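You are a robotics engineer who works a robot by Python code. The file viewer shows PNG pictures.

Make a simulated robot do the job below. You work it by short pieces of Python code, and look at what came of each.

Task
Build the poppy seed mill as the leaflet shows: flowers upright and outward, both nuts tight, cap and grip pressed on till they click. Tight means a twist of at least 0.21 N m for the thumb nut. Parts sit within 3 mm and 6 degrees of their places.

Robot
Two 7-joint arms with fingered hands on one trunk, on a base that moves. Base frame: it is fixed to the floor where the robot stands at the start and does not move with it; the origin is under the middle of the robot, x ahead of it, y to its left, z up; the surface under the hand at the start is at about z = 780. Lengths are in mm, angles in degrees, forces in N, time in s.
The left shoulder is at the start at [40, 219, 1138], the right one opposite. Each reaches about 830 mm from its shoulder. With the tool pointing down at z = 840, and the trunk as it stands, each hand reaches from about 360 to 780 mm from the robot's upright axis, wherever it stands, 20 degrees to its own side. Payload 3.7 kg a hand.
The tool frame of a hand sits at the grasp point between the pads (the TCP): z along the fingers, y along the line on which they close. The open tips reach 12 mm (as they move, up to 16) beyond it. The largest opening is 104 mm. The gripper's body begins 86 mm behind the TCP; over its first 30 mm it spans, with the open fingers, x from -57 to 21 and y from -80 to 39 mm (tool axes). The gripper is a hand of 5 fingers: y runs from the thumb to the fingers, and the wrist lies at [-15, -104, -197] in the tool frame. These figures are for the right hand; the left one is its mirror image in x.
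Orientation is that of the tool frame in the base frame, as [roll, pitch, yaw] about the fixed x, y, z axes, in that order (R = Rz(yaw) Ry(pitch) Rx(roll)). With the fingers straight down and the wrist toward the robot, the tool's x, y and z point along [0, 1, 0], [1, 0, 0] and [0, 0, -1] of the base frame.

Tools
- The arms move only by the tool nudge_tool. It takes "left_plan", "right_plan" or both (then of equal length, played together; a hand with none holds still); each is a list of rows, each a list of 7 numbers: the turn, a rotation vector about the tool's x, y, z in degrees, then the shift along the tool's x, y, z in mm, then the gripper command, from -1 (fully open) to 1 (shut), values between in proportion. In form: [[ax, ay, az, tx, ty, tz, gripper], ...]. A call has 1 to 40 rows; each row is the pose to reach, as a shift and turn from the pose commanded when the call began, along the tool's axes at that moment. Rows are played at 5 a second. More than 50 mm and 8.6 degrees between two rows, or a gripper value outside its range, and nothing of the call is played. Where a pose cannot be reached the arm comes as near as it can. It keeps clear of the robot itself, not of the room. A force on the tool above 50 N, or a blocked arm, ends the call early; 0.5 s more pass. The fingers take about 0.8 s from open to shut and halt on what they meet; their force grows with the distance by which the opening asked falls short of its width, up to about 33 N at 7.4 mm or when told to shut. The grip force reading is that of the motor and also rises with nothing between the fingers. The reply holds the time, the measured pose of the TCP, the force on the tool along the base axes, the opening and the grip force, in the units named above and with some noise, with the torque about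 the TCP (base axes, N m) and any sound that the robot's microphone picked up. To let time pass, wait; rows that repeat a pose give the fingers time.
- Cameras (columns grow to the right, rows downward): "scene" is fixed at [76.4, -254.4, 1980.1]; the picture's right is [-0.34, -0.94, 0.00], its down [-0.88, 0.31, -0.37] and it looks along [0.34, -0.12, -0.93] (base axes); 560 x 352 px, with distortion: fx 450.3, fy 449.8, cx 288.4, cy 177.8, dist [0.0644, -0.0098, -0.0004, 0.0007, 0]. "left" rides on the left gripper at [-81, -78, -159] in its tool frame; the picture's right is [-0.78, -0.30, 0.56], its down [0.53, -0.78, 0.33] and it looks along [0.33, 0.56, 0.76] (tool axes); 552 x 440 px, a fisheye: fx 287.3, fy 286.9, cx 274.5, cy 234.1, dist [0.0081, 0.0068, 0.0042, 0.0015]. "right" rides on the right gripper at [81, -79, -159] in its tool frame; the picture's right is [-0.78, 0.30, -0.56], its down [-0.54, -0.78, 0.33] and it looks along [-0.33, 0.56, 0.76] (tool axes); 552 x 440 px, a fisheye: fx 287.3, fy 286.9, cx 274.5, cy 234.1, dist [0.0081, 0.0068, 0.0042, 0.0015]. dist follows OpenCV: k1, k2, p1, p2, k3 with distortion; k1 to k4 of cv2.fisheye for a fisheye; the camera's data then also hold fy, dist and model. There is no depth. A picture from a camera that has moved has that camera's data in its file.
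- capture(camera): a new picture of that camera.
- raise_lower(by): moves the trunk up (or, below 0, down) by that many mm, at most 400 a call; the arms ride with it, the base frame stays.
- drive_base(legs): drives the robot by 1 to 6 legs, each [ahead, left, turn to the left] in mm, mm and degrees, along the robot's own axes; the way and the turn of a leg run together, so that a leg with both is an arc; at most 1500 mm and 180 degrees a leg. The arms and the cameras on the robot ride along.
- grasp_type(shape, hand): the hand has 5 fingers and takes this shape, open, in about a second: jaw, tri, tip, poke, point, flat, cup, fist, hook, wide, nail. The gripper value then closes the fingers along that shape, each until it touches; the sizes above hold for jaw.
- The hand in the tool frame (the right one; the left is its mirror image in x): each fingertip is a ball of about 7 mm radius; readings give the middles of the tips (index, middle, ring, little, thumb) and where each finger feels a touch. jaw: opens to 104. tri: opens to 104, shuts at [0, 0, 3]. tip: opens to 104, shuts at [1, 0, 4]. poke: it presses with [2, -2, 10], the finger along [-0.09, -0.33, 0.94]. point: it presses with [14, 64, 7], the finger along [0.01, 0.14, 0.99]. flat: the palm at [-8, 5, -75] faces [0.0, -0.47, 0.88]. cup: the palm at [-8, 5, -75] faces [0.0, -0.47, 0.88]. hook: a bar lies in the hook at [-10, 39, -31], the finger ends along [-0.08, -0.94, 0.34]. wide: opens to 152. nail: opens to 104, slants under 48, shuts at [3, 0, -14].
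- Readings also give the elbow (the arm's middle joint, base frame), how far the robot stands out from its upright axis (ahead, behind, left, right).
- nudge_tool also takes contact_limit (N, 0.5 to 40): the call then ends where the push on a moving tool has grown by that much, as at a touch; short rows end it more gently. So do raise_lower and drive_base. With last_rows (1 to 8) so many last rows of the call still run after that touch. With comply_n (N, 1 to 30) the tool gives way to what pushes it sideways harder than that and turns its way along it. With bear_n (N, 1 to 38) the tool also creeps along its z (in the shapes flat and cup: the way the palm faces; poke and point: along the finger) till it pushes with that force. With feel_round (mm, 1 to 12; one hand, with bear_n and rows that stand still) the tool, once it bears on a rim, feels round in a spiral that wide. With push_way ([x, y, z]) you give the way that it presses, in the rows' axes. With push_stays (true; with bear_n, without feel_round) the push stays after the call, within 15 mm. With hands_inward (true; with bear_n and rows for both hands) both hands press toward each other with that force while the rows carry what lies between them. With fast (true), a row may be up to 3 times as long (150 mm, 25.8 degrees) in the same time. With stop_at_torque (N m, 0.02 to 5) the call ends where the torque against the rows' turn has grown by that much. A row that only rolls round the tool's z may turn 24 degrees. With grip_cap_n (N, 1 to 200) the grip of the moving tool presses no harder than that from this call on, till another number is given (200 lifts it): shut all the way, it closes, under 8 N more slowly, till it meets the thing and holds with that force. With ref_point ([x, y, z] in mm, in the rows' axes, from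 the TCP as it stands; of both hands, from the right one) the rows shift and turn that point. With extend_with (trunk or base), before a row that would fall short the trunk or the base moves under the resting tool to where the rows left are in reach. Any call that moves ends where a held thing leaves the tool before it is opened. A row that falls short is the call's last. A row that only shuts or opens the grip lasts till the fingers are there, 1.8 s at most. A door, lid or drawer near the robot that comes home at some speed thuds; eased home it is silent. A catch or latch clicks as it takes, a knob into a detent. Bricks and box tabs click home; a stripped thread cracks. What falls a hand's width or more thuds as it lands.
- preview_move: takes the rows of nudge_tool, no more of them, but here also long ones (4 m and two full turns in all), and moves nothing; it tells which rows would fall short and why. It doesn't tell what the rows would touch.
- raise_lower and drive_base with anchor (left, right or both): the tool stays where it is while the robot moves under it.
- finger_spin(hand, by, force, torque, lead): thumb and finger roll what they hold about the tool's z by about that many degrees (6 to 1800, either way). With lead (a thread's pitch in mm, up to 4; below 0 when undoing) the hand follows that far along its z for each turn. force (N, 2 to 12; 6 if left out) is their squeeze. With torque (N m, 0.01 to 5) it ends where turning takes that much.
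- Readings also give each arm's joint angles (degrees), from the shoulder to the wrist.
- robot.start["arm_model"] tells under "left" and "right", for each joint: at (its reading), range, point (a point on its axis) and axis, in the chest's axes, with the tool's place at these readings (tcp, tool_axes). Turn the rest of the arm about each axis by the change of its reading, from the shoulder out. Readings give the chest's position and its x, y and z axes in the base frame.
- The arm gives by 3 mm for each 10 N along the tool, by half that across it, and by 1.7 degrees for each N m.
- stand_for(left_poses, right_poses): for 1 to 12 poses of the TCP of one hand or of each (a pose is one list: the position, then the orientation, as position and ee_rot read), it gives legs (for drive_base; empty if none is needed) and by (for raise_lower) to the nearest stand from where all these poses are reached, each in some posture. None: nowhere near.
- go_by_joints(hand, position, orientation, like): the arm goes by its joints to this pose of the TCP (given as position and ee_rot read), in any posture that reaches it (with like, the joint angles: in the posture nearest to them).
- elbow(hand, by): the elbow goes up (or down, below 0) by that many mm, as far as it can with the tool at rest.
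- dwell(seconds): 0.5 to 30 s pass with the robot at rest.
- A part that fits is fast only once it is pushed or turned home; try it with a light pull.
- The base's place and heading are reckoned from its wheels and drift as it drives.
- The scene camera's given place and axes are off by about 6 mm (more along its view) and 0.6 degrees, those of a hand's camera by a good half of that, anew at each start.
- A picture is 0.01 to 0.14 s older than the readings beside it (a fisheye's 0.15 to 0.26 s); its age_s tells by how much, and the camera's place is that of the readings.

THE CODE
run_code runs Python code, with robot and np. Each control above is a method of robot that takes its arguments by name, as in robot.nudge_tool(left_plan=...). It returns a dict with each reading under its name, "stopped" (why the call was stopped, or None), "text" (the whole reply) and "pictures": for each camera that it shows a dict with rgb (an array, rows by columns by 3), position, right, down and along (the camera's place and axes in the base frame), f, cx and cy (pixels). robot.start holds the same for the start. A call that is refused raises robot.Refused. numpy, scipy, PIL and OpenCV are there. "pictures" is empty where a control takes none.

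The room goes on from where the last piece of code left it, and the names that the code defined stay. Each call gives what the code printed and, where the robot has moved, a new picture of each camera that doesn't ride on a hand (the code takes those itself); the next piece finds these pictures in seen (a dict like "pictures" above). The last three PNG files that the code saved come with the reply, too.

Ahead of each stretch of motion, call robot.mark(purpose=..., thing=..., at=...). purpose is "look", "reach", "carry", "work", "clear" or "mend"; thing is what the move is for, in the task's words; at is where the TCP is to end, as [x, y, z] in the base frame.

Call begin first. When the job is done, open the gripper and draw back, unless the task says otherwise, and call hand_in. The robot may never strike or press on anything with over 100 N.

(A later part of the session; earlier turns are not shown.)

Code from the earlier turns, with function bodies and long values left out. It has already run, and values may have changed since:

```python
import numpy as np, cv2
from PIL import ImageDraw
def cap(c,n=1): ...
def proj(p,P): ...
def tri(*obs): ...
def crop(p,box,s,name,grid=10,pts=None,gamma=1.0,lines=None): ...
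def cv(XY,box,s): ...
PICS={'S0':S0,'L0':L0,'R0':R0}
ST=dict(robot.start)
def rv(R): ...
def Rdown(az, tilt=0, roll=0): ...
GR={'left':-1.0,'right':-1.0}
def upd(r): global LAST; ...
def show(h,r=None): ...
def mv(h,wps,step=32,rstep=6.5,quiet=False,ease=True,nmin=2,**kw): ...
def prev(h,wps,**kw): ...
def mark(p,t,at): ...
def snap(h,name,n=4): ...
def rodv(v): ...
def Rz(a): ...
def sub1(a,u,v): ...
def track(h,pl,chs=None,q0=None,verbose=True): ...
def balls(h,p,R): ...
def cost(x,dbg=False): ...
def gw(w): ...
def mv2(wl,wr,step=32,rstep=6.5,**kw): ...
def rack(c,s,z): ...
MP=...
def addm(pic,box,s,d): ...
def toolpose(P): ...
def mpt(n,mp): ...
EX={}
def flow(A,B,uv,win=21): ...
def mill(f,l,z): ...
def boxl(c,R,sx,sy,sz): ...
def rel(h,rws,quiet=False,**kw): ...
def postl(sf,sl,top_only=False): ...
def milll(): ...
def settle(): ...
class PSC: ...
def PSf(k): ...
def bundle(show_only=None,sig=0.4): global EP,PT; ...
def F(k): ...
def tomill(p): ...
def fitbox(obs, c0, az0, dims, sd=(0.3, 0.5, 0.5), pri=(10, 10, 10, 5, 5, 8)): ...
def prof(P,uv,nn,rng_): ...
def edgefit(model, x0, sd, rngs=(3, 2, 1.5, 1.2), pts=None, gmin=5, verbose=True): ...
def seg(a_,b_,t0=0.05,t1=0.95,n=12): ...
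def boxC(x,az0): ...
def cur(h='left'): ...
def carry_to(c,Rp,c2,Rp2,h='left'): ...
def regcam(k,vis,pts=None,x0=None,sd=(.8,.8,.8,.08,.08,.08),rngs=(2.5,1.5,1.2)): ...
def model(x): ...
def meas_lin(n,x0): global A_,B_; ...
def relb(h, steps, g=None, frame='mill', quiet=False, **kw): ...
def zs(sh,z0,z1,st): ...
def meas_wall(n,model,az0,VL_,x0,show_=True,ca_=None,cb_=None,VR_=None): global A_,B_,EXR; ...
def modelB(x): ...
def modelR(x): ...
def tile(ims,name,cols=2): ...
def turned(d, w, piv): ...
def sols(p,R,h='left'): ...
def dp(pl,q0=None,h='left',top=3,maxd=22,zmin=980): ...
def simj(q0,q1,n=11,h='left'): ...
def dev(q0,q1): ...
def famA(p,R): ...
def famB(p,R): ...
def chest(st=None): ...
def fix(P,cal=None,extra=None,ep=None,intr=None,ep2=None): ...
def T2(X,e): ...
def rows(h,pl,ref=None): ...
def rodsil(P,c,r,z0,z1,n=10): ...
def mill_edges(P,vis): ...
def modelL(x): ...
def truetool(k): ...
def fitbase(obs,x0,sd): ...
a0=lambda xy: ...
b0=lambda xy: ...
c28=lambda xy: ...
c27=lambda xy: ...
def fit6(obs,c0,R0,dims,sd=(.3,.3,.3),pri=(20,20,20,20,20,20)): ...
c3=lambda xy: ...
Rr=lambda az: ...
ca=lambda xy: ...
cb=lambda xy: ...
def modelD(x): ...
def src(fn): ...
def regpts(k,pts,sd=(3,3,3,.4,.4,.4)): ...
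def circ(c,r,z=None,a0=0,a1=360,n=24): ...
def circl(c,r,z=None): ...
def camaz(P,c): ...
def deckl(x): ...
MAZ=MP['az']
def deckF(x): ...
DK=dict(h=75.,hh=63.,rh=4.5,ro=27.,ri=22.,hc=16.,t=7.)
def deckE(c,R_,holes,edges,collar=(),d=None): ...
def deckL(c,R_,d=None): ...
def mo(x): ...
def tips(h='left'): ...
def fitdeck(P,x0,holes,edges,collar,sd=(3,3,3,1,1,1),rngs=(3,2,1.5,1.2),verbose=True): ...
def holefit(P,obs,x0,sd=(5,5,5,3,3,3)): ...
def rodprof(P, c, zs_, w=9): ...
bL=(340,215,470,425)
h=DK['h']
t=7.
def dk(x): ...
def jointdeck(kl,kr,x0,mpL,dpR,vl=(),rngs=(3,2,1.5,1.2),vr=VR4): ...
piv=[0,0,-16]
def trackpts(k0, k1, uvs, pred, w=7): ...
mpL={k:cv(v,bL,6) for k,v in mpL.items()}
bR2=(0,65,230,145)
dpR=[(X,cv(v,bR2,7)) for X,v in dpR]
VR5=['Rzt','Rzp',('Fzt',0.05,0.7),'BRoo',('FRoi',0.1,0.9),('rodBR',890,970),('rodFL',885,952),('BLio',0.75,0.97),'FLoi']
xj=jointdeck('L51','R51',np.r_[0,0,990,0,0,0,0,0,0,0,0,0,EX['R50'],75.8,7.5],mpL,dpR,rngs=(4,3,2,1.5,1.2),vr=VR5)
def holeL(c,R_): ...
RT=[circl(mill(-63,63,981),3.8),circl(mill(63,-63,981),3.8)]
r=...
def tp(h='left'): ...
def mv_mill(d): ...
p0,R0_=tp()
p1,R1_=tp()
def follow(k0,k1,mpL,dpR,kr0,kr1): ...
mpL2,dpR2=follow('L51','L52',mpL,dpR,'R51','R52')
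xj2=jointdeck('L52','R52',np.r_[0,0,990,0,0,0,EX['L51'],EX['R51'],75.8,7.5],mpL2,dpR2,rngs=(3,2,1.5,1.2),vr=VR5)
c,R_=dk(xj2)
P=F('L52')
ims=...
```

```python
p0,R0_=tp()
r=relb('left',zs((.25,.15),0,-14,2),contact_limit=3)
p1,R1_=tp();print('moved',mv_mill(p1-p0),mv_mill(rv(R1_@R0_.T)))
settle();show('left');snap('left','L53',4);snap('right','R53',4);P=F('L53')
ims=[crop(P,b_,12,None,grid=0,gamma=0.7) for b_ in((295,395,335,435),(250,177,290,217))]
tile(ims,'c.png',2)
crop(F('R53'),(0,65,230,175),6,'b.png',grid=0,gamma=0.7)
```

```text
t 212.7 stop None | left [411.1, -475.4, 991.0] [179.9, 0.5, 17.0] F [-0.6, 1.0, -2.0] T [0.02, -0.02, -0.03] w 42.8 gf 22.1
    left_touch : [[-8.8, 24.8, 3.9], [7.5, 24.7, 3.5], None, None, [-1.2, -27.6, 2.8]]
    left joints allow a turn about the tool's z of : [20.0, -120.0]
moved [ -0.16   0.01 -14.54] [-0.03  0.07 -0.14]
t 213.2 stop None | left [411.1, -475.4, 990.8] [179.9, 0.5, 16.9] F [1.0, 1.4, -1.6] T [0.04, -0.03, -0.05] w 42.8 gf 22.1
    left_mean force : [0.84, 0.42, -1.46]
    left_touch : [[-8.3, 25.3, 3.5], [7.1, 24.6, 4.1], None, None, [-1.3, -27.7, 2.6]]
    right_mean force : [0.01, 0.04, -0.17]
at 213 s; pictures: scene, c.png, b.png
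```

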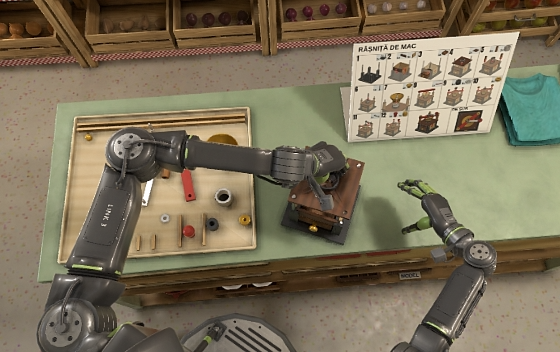

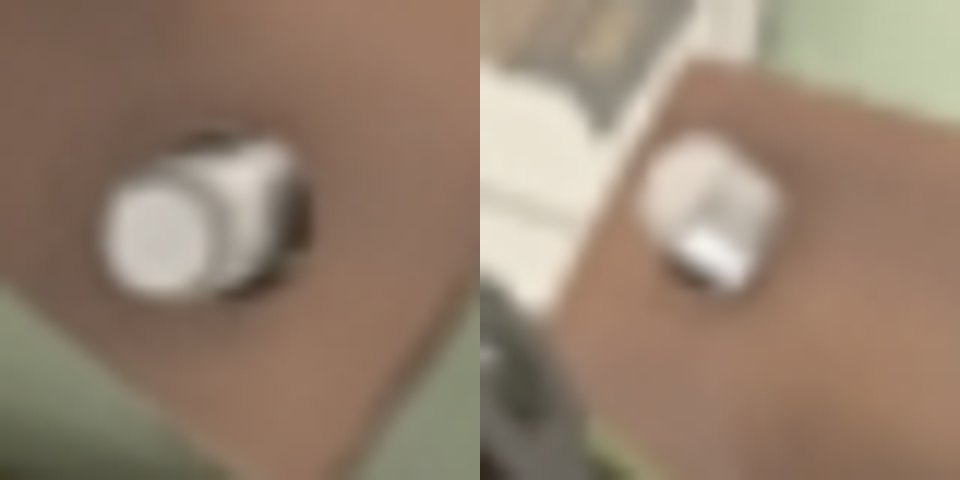

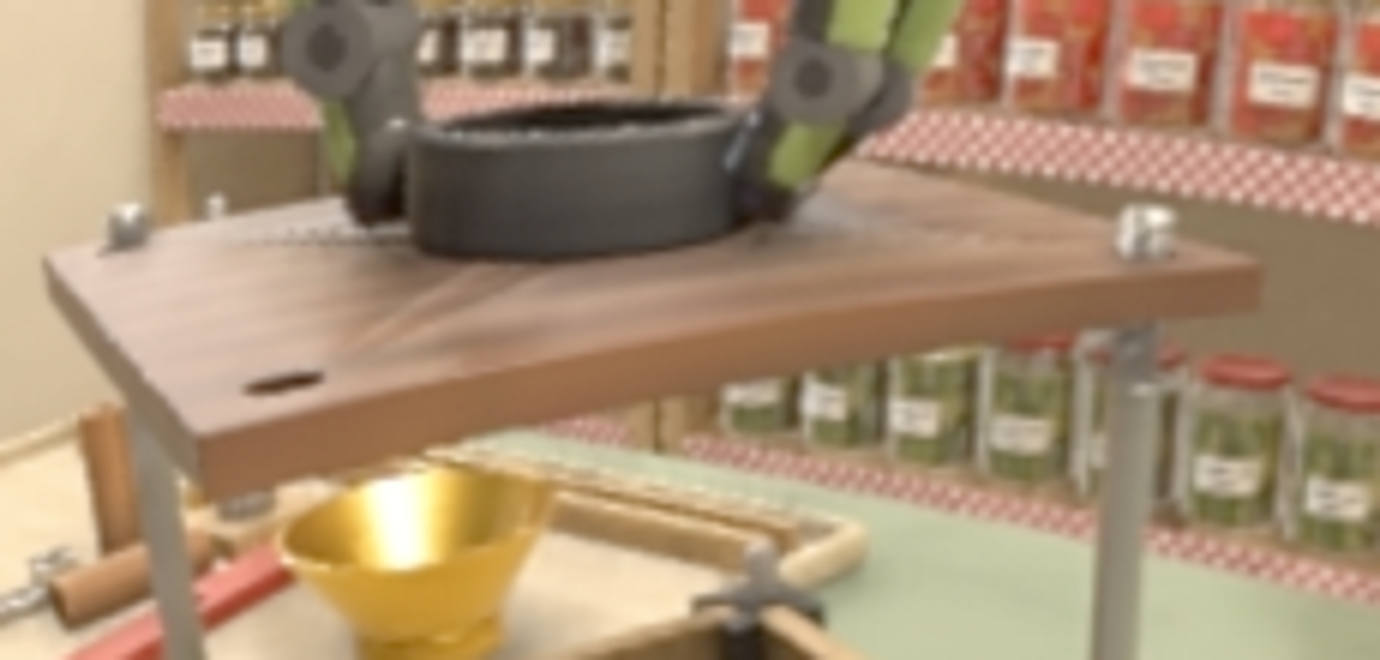

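```python
p0,R0_=tp()
r=relb('left',zs((.3,0),0,-75,5)+zs((.3,0),-75,-92,2.5),contact_limit=6)
p1,R1_=tp();print('moved',mv_mill(p1-p0),mv_mill(rv(R1_@R0_.T)))
settle();show('left');snap('left','L54',4);snap('right','R54',4);P=F('L54')
crop(P,(0,0,552,440),2,'a.png',grid=0,gamma=0.7)
crop(fix(PICS['R54'],extra=EX['R52']),(0,85,230,360),4,'b.png',grid=0,gamma=0.7,lines=deckL(mill(0,0,887.3),Rz(MAZ)))
```

```text
t 214.7 stop stopped in row 5 (left hand): the force on the tool changed by as much as was asked; the commanded pose now lies on the row's line, as far along as the tool got | left [410.5, -475.8, 977.0] [179.9, 0.5, 16.9] F [0.7, -0.1, -0.4] T [-0.01, -0.02, -0.05] w 42.7 gf 22.1
    left_touch : [[-9.3, 24.7, 3.4], [7.7, 25.0, 4.5], None, None, [-0.8, -29.2, 3.3]]
    left joints allow a turn about the tool's z of : [20.0, -120.0]
    stopped in row 5 (left hand) : the force on the tool changed by as much as was asked; the commanded pose now lies on the row's line, as far along as the tool got
moved [  1.54   0.49 -12.74] [-0.12 -0.1   0.11]
t 215.2 stop None | left [410.2, -475.8, 976.9] [179.9, 0.5, 16.9] F [0.3, 0.4, 0.4] T [-0.01, 0.01, -0.06] w 42.7 gf 21.7
    left_mean force : [0.67, 0.37, -0.09]
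    left_touch : [[-9.9, 24.8, 4.5], [8.5, 25.7, 3.8], None, None, [-0.9, -28.4, 2.4]]
    right_mean force : [-0.08, -0.07, 0.2]
at 215 s; pictures: scene, a.png, b.png
```

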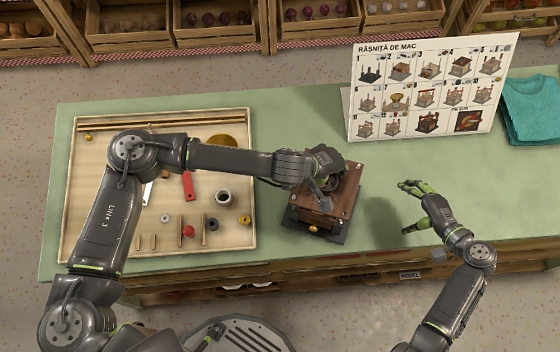

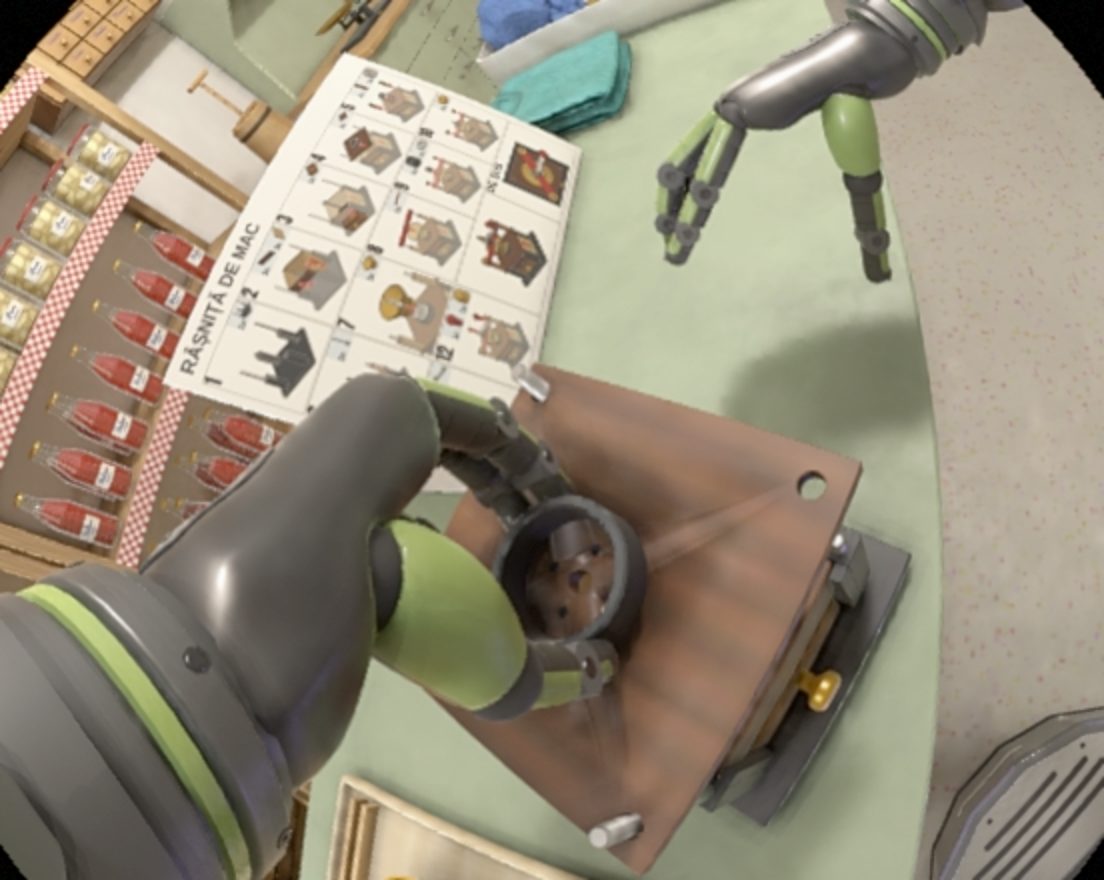

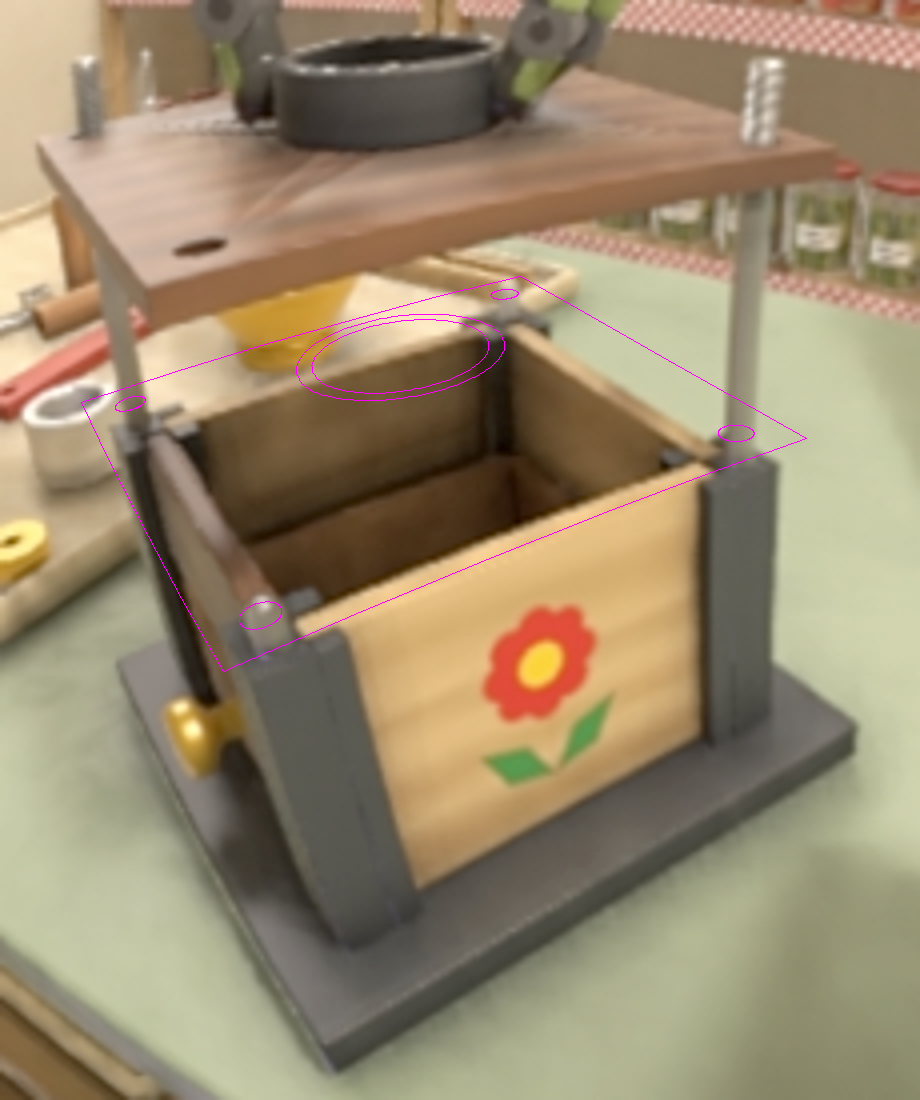

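```python
P=F('L54')
ims=[crop(P,b_,14,None,grid=0,gamma=0.7) for b_ in((288,392,334,438),(246,172,292,218))]
tile(ims,'c.png',2)
PR=regcam('R54',['Rzt','Rzp',('Fzt',0.05,0.7),'BRoo',('FRoi',0.1,0.9),('rodBR',890,940),('rodFL',885,920),'FLoi'],x0=EX['R52'],sd=(1.5,1.5,1.5,.12,.12,.12))
for k in('L52','L53','L54'): print(k,tomill(toolpose(PICS[k])[0]),mv_mill(rv(toolpose(PICS[k])[1]@toolpose(PICS['L52'])[1].T)))
```

```text
x [-0.28 -0.31  0.17  0.21 -0.09  0.19] sd [0.4  0.63 0.55 0.09 0.09 0.08]
  edge res ['-0.2/0.1/12', '0.3/0.1/12', '0.3/0.4/12', '0.2/0.1/12', '-1.2/0.1/11', '-0.3/0.2/12', '-0.1/0.4/10', '-0.0/0.2/10', '0.3/0.4/10', '0.3/0.2/10']
L52 [   0.64    0.16 1004.74] [0. 0. 0.]
L53 [  0.46   0.16 989.89] [-0.02  0.08 -0.16]
L54 [  1.87   0.55 977.01] [-0.15 -0.01 -0.05]
at 215 s; pictures: c.png
```

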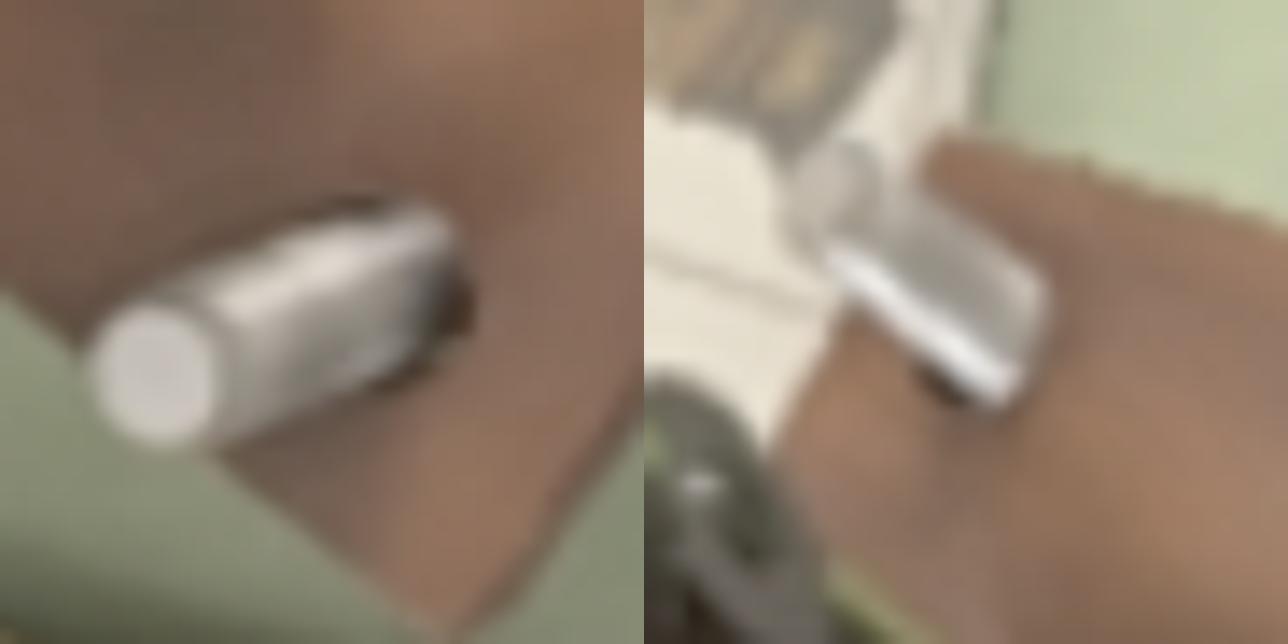

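```python
p0,R0_=tp()
sh=lambda z:[-1.0,-.55,z,.1,0,-.2]
r=relb('left',[sh(1.5),sh(0),sh(-2),sh(-4)]+[sh(z) for z in np.arange(-9,-61,-5)]+[sh(z) for z in np.arange(-61.5,-80,-2.5)],contact_limit=6)
p1,R1_=tp();print('moved',mv_mill(p1-p0),mv_mill(rv(R1_@R0_.T)),tomill(p1))
settle();show('left');snap('left','L55',4);snap('right','R55',4);P=F('L55')
crop(P,(0,0,552,440),2,'a.png',grid=0,gamma=0.7)
crop(fix(PICS['R55'],extra=EX['R52']),(0,85,230,360),4,'b.png',grid=0,gamma=0.7,lines=deckL(mill(0,0,887.3),Rz(MAZ)))
```

```text
t 220.5 stop stopped in row 23 (left hand): the force on the tool changed by as much as was asked; the commanded pose now lies on the row's line, as far along as the tool got | left [408.7, -475.0, 902.2] [179.5, 0.8, 16.7] F [0.6, 1.9, -1.1] T [-0.18, -0.03, -0.04] w 42.1 gf 22.1
    left_touch : [[-6.9, 25.1, 3.9], [8.3, 25.3, 4.1], None, None, [-0.4, -27.8, 3.8]]
    left joints allow a turn about the tool's z of : [20.0, -110.0]
    stopped in row 23 (left hand) : the force on the tool changed by as much as was asked; the commanded pose now lies on the row's line, as far along as the tool got
moved [ -1.99  -1.9  -75.2 ] [-0.27 -0.04 -0.19] [ -0.13  -1.35 901.8 ]
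t 221.0 stop None | left [408.7, -475.0, 902.2] [179.5, 0.8, 16.7] F [0.5, 0.5, -0.6] T [-0.2, -0.03, -0.08] w 42.1 gf 21.8
    left_mean force : [0.57, 0.49, -0.67]
    left_touch : [[-8.2, 25.0, 4.2], [7.5, 24.5, 3.7], None, None, [-0.7, -28.6, 3.3]]
    right_mean force : [0.21, 0.31, -0.29]
at 221 s; pictures: scene, a.png, b.png
```

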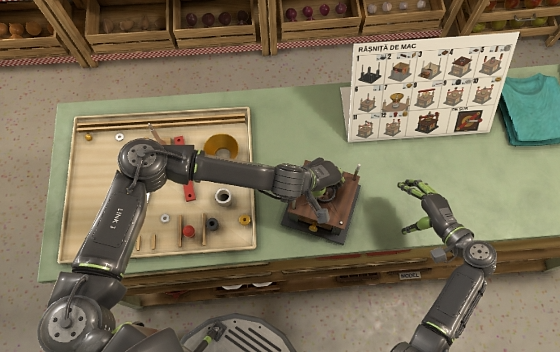

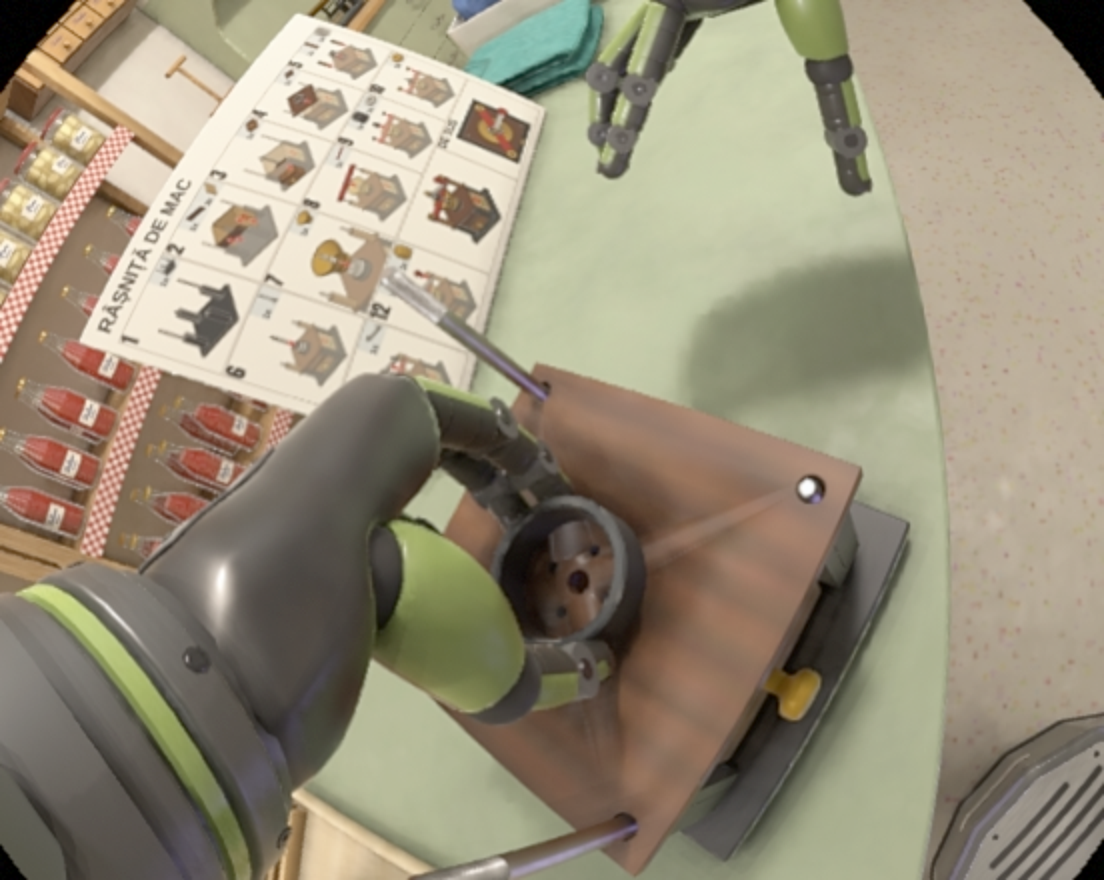

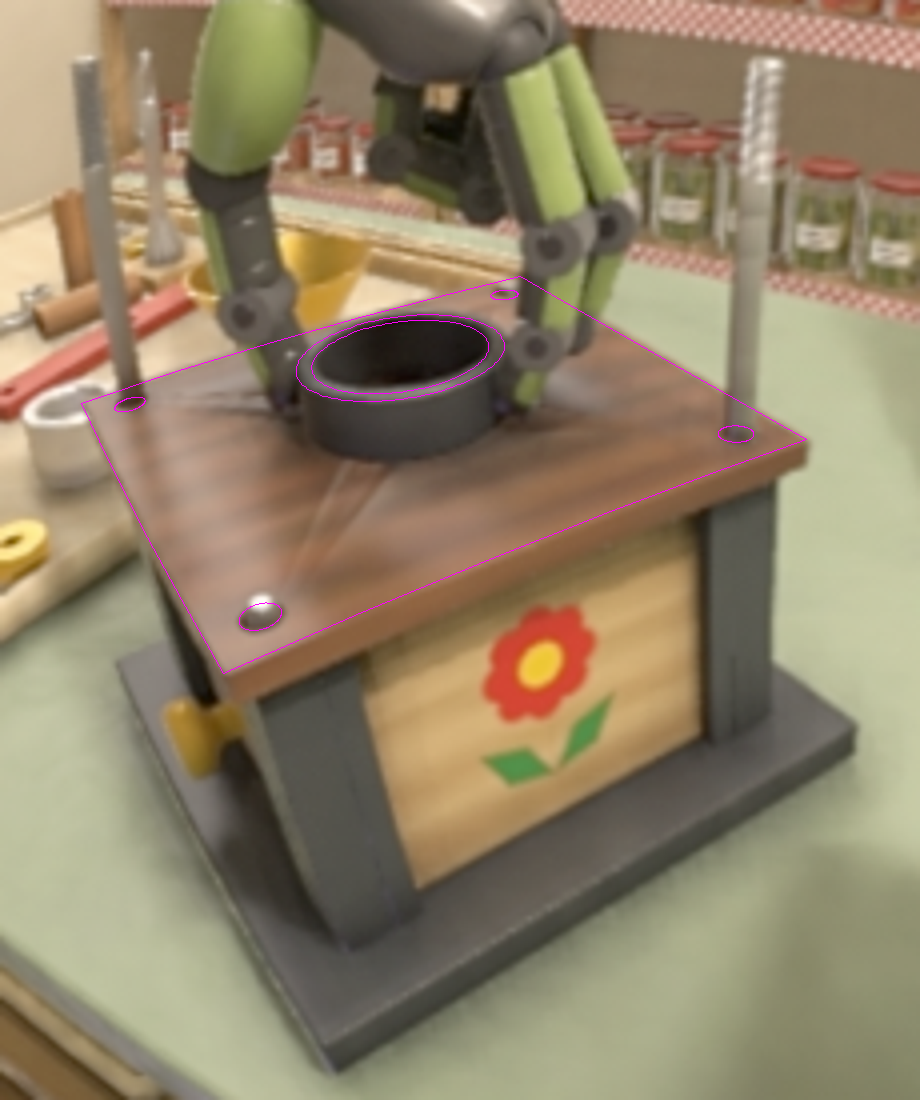

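```python
def views(c,nmax=6,minel=0,since=None):
    L=[]
    for k,P in PICS.items():
        try:
            Q=F(k);uv=proj(Q,c)[0];v=Q['position']-c;d=np.linalg.norm(v);H,W=P['rgb'].shape[:2]
            if 12<uv[0]<W-12 and 12<uv[1]<H-12 and -v@Q['along']>0.3*d and np.degrees(np.arcsin(v[2]/d))>minel: L.append((round(d/Q['f']*287),k,uv))
        except Exception as e: pass
    return sorted(L,key=lambda t:t[0])[:nmax]
def look(c,ks,rad=40,name='a.png',lines=None,cols=3,px=520,gamma=.8):
    ims=[];c=np.array(c,float)
    for k in ks:
        Q=F(k);uv=proj(Q,c)[0];d=np.linalg.norm(Q['position']-c);r=max(6,int(Q['f']*rad/d));s=int(np.ceil(px/2/r))
        im=crop(Q,(uv[0]-r,uv[1]-r,uv[0]+r,uv[1]+r),s,None,grid=0,gamma=gamma,lines=lines(Q) if callable(lines) else lines).resize((px,px));ImageDraw.Draw(im).text((5,5),'%s az%d el%d'%(k,camaz(Q,c),np.degrees(np.arcsin((Q['position'][2]-c[2])/d))),fill=(0,0,255));ims.append(im)
    tile(ims,name,cols)
rc=np.array([520,-228,805.])
print([(d,k) for d,k,_ in views(rc,30)])
look(rc,[k for d,k,_ in views(rc,12)],40,cols=4,px=420)
```

```text
[(341, 'L29'), (359, 'L19'), (379, 'L27'), (401, 'L41'), (401, 'L42'), (401, 'L44'), (403, 'L45'), (405, 'L40'), (411, 'L43'), (418, 'L18'), (428, 'L17'), (432, 'L15'), (434, 'L3'), (446, 'L11'), (452, 'L12'), (452, 'La'), (452, 'L13'), (453, 'L14'), (472, 'L9'), (473, 'L10'), (509, 'R0'), (532, 'L21'), (537, 'L25'), (538, 'L26'), (539, 'L22'), (539, 'L24'), (573, 'R9'), (573, 'Ra'), (573, 'R15'), (573, 'R16')]
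at 221 s; pictures: a.png
```

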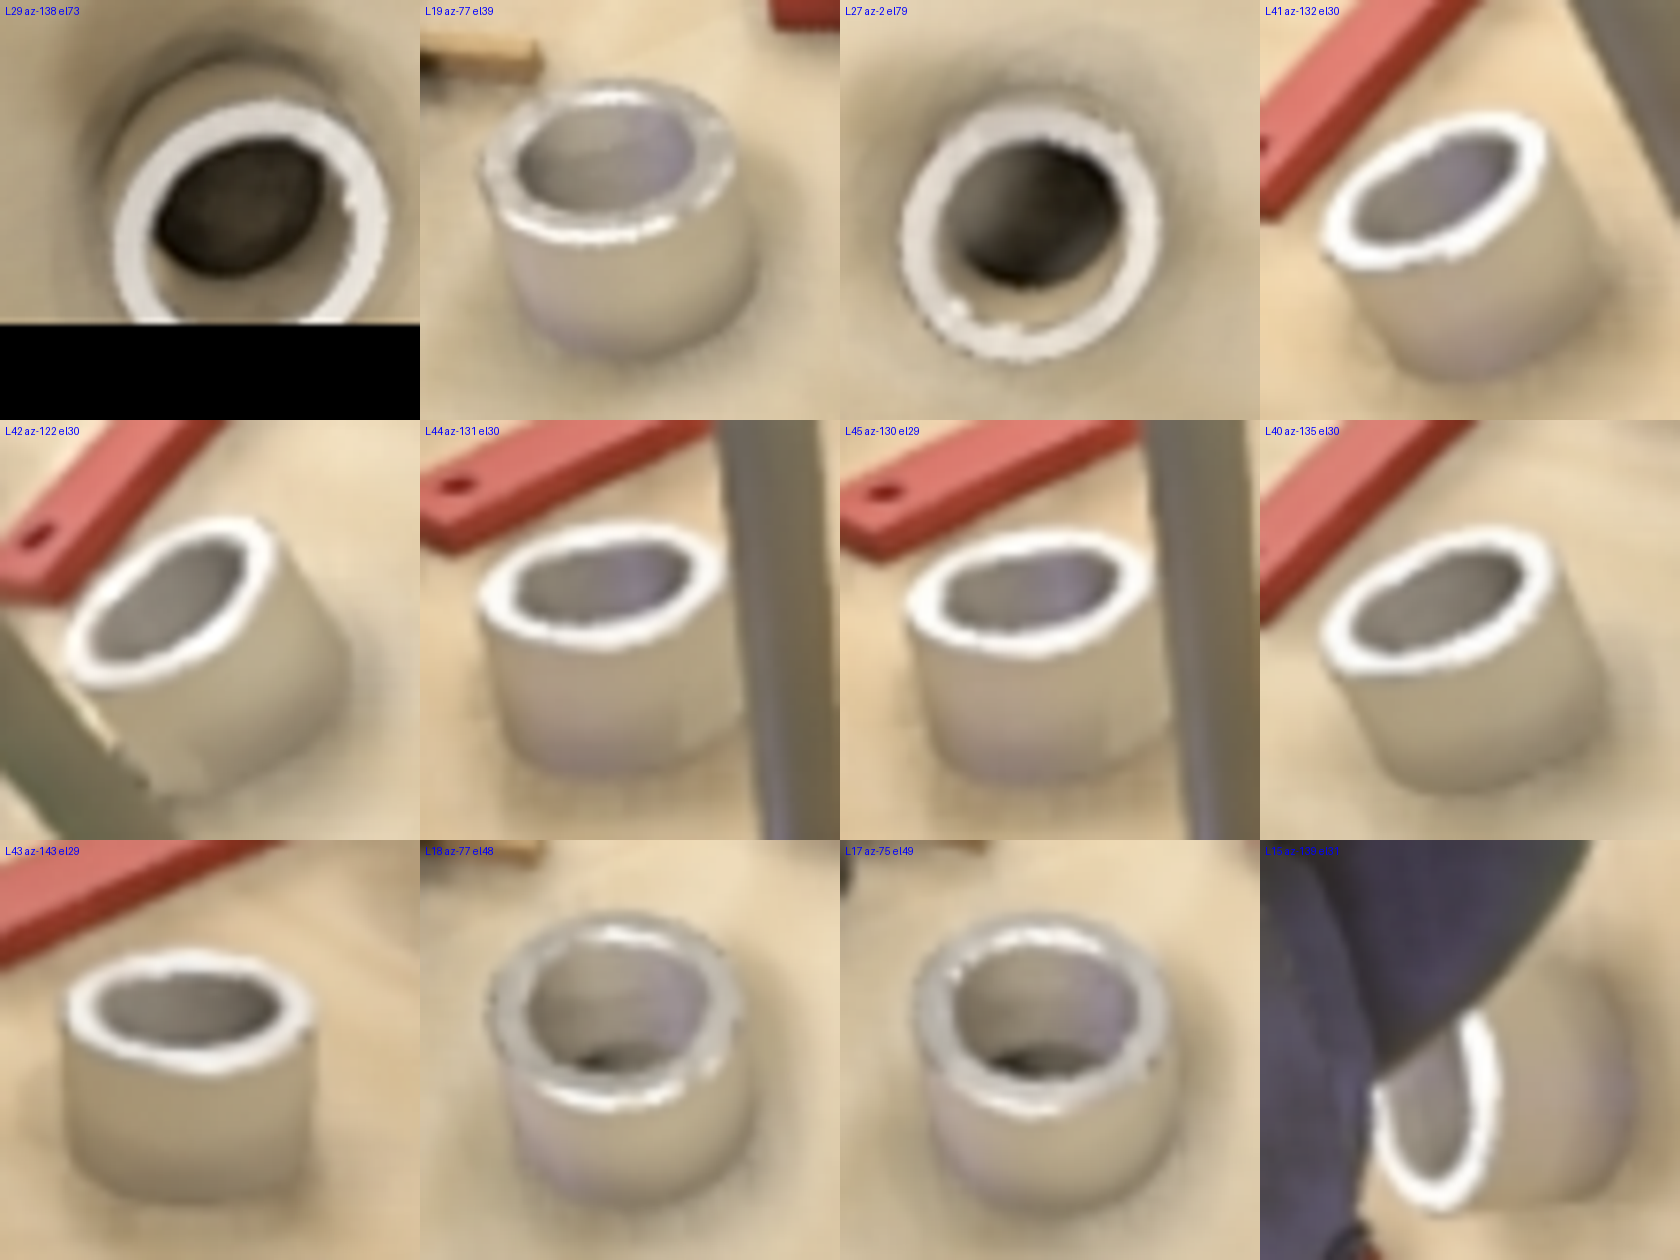

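```python
def sil(P,c,r0,z0,r1,z1,n=6):
    v=np.array(c[:2])-P['position'][:2];D=np.linalg.norm(v);v/=D;t=np.array([-v[1],v[0]]);out=[]
    for s in(-1,1):
        f=lambda r,z:np.r_[np.array(c[:2])+s*r*t*np.sqrt(1-(r/D)**2)-v*r*r/D,z]
        out.append(seg(f(r0,z0),f(r1,z1),0.1,0.9,n))
    return out
def fitcyl(ks,x0,sd=(4,4,4,2,2,2),rngs=(4,3,2,1.5,1.2),inner=True,bottom=True,side=True,name='a.png',rad=None):
    Qs=[F(k) for k in ks]
    for Q in Qs: Q['fl']=(Q['rgb'].astype(np.float32)/255)**0.7*255
    def mo(x):
        cx,cy,zt,ro,ri,zb=x;c=[cx,cy,zt];E=[]
        for Q in Qs:
            a=camaz(Q,x0);E.append((Q,circ(c,ro,n=20)))
            if inner: E.append((Q,circ(c,ri,n=16)))
            if np.linalg.norm(Q['position'][:2]-np.array(x0[:2]))>6*x0[3]:
                if bottom: E.append((Q,circ(c,ro,zb,a-60,a+60,8)))
                if side: E+=[(Q,e) for e in sil(Q,c,ro,zb,ro,zt)]
        return E
    x=edgefit(mo,x0,sd,rngs=rngs,verbose=False);print('cyl',x)
    if name: look([x[0],x[1],(x[2]+x[5])/2],ks,rad or max(1.7*x[3],(x[2]-x[5])*.8),name=name,lines=[circl(x[:3],x[3]),circl(x[:3],x[4]),circl(x[:3],x[3],x[5])],cols=min(4,len(ks)),px=420)
    return x
X,e=tri((F('L27'),proj(F('L27'),rc)[0]+np.array([-20,20])/420*2*int(287*40/379)),(F('L45'),proj(F('L45'),rc)[0]+np.array([-20,-40])/420*2*int(287*40/403)),(F('L18'),proj(F('L18'),rc)[0]+np.array([-12,-42])/420*2*int(287*40/418)));print(X,e)
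RING=fitcyl(['L27','L29','L41','L40','L18','L17','R0','L45'],[X[0],X[1],X[2],23,17,787])
```

```text
[ 518.54 -225.31  813.28] [0.53, 0.29, 0.26]
cyl [ 517.86 -225.23  814.31   22.53   16.06  785.19]
at 221 s; pictures: a.png
```

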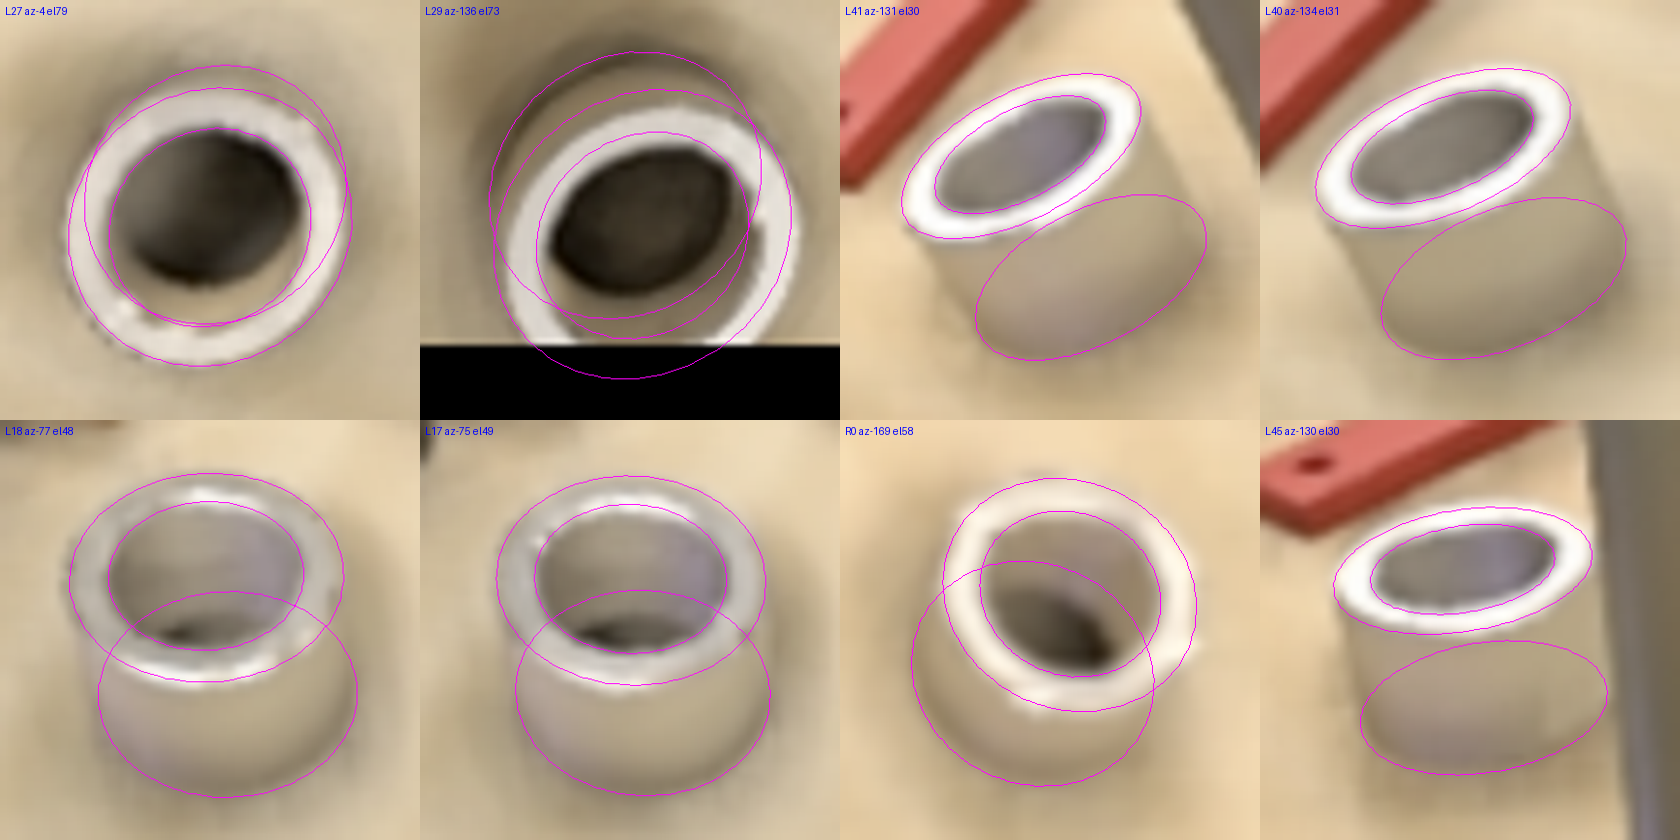

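```python
CMD={}
def tp(h='left'):
    return toolpose(cap(h,1))
def pose(h):
    if h not in CMD: CMD[h]=tp(h)
    return CMD[h][0].copy(),CMD[h][1].copy()
def nudge(**kw):
    st={h:pose(h) for h in('left','right') if h+'_plan' in kw}
    r=upd(robot.nudge_tool(**kw))
    for h,(p,R) in st.items():
        w=kw[h+'_plan'][-1];pm,Rm_=tp(h);pc,Rc=p+R@np.array(w[3:6]),R@rodv(w[:3])
        odd=r['stopped'] or any(k in kw for k in('bear_n','comply_n','ref_point','extend_with')) or np.linalg.norm(pm-pc)>4
        k=1 if odd else 0.3
        CMD[h]=(pc+k*(pm-pc),rodv(k*rv(Rm_@Rc.T))@Rc)
    return r
def show(h,r=None):
    r=r or LAST;p,R=tp(h)
    print('t',r.get('t'),'stop',(r.get('stopped') or '')[:70],'|',h,p.round(1),'mill',tomill(p)[:2].round(1),'F',r.get(h+'_mean force') or r.get(h+'_wrist_force'),'T',r.get(h+'_wrist_torque'),'w',r.get(h+'_grip_width'),'gf',r.get(h+'_gripper_force'))
    for k,v in r.items():
        if k in('pictures','text','stopped','t') or k in robot.start or 'mean force' in k or k.startswith('stopped in') or 'joints allow' in k: continue
        print('   ',k,':',v)
def rel(h,rws,quiet=False,**kw):
    r=nudge(**{h+'_plan':[[float(v) for v in w] for w in rws]},**kw);GR[h]=float(rws[-1][6])
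    if not quiet: show(h)
    return r
def play(h,pl,quiet=False,**kw):
    for i in range(0,len(pl),40):
        c=pl[i:i+40];r=nudge(**{h+'_plan':rows(h,c)},**kw);GR[h]=c[-1][2]
        if r['stopped']: break
    if not quiet: show(h)
    return r
def grip(h,g,**kw): return rel(h,[[0,0,0,0,0,0,g]],**kw)
def shape(s,h='left'):
    r=upd(robot.grasp_type(shape=s,hand=h));GR[h]=-1;return r
def snap(h,name,n=4):
    P=cap(h,n);P['tool']=toolpose(P) if h!='scene' else None;P['st']=dict(ST);PICS[name]=P;return P
def azof(R): return np.degrees(np.arctan2(R[1,1],R[0,1]))
p,R=pose('left');tgt=np.array([517.9,-225.2,813.3])
w=[(p+[0,0,45],R,None),(p+[15,15,100],Rdown(-68),None),(np.array([470,-360,1000]),Rdown(-55),None),(np.array([513,-240,900]),Rdown(-42),None),(tgt+[0,0,30],Rdown(-40),None),(tgt,Rdown(-40),None)]
prev('left',w)
mark('clear','deck (top plate with collar)',p+[15,15,100])
grip('left',gw(70))
mark('reach','burr ring',tgt)
mv('left',w,step=34);tips()
settle();snap('left','L56',6);P=F('L56')
crop(P,(0,0,552,440),2,'a.png',grid=0,gamma=0.8,lines=[circl(RING[:3],RING[3]),circl(RING[:3],RING[4])])
```

```text
18 every row is in reach
left fingertips at the last pose, as now bent (base frame): [[535.0, -250.0, 810.0], [547.0, -237.0, 811.0], [532.0, -203.0, 881.0], [538.0, -193.0, 886.0], [494.0, -203.0, 812.0]]
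t 222.5 stop  | left [ 409.9 -476.1  902.7] mill [0.3 0.1] F [0.16, 0.02, -0.09] T [0.01, 0.0, -0.04] w 69.8 gf 0.1
t 227.0 stop  | left [ 518.7 -224.8  814.4] mill [-67.3 265.4] F [-0.1, 0.5, 0.3] T [-0.03, -0.01, -0.02] w 69.8 gf 0.0
[[-8.4, 41.9, 3.8], [8.1, 43.5, 4.5], [25.2, -6.4, -54.8], [36.0, -8.7, -61.8], [-0.4, -43.1, 2.9]] None
at 227 s; pictures: scene, a.png
```

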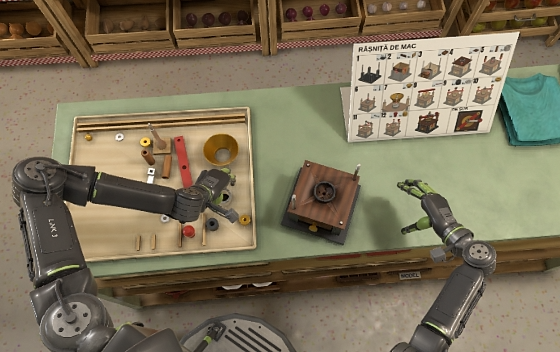

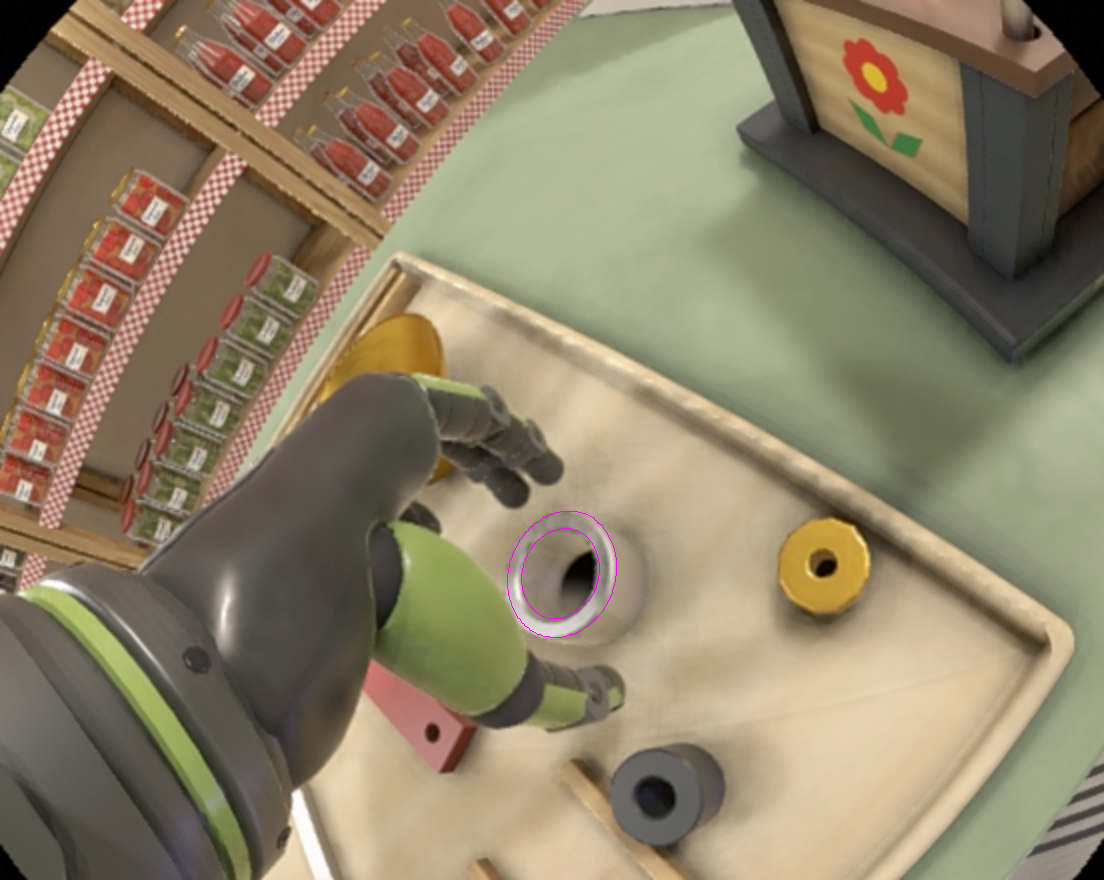

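```python
g=GR['left']
rel('left',[[0,0,0,-.5,0,1.5,g],[0,0,0,-.5,0,1.5,1]],grip_cap_n=20);tips()
snap('left','L57',6);P=F('L57');p,R=toolpose(P)
def fitring(P,c0,r,arcs,sd=(3,3,1.5),rngs=(4,3,2,1.5,1.2)):
    # circles on a level part; arcs: (radius, dz, a0, a1) about the camera's azimuth
    a=camaz(P,c0)
    return edgefit(lambda x:[(P,circ(x[:3],r_,x[2]+dz,a+a0,a+a1,14)) for r_,dz,a0,a1 in arcs],c0,sd,rngs=rngs)
c=fitring(P,np.array(RING[:3]),None,[(22.55,0,-150,60),(16.05,0,-170,170)])
print('in tool',R.T@(c-p))
crop(P,(220,210,340,360),6,'a.png',grid=0,gamma=0.8,lines=[circl(c,RING[3]),circl(c,RING[4]),circl(c,RING[3],c[2]-29)])
```

```text
t 229.3 stop  | left [ 518.5 -227.1  811.9] mill [-66.  263.4] F [-0.6, 1.0, 0.0] T [-0.06, -0.02, -0.01] w 39.5 gf 19.9
    left_touch : [[-7.0, 20.1, 4.1], [8.3, 19.8, 3.2], None, None, [1.2, -23.8, 2.2]]
[[-9.3, 24.6, 3.3], [8.6, 24.7, 3.2], [25.1, -6.7, -57.3], [35.6, -7.7, -63.9], [-0.2, -28.9, 1.9]] [[-7.0, 20.1, 4.1], [8.3, 19.8, 3.2], None, None, [1.2, -23.8, 2.2]]
x [ 517.06 -224.49  813.74] sd [0.52 0.17 0.79]
  edge res ['-0.2/0.5/11', '-0.1/0.5/13']
in tool [ 4.12 -0.68  3.6 ]
at 229 s; pictures: scene, a.png
```

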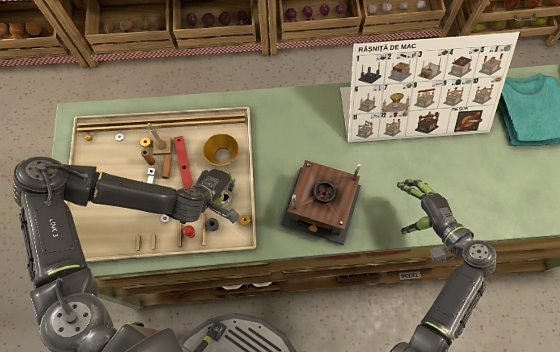

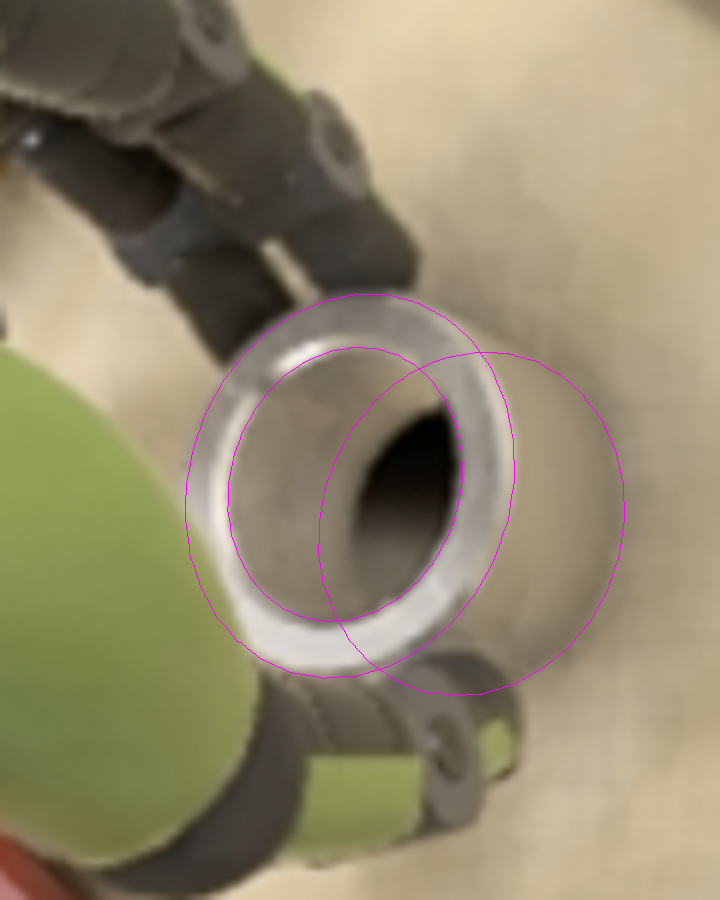

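```python
p,R=PICS['L57']['tool'];ci=R.T@(c-p);print(ci)
R2=Rdown(-62)@(Rdown(azof(R)).T@R);c2=mill(0,0,904.2+4+29);p2=c2-R2@ci
w=[(p+[0,0,30],R,None),(np.array([515,-275,915]),Rdown(-45),None),(np.array([490,-400,990]),Rdown(-55),None),(p2+[22,-2,40],Rdown(-60),None),(p2,R2,None)]
mark('carry','burr ring',p2)
mv('left',w,step=32);tips()
settle();snap('left','L58',6);snap('right','R58',6);P=F('L58')
DKc,DKR=mill(0,0,887.3),Rz(MAZ)
p,R=PICS['L58']['tool'];c=p+R@ci
crop(P,(170,150,500,440),3,'a.png',grid=0,gamma=0.7,lines=deckL(DKc,DKR)+[circl(c,RING[3]),circl(c,RING[4]),circl(c,RING[3],c[2]-29)])
crop(fix(PICS['R58'],extra=EX['R52']),(40,110,160,220),8,'b.png',grid=0,gamma=0.7,lines=deckL(DKc,DKR)+[circl(c,RING[3]),circl(c,RING[3],c[2]-29)])
```

```text
[ 1.07 -2.81 -1.8 ]
t 233.0 stop  | left [ 408.4 -479.2  935.9] mill [ 1.  -3.4] F [0.2, -0.1, -1.4] T [0.0, -0.03, 0.0] w 35.1 gf 20.0
    left_touch : [[-7.1, 18.9, 4.5], [8.7, 20.0, 3.9], None, None, [1.3, -24.5, 2.9]]
[[-8.3, 22.8, 4.1], [9.1, 25.0, 3.8], [25.2, -5.1, -64.5], [37.0, -5.2, -70.6], [-0.8, -28.3, 2.7]] [[-7.1, 18.9, 4.5], [8.7, 20.0, 3.9], None, None, [1.3, -24.5, 2.9]]
at 234 s; pictures: scene, a.png, b.png
```

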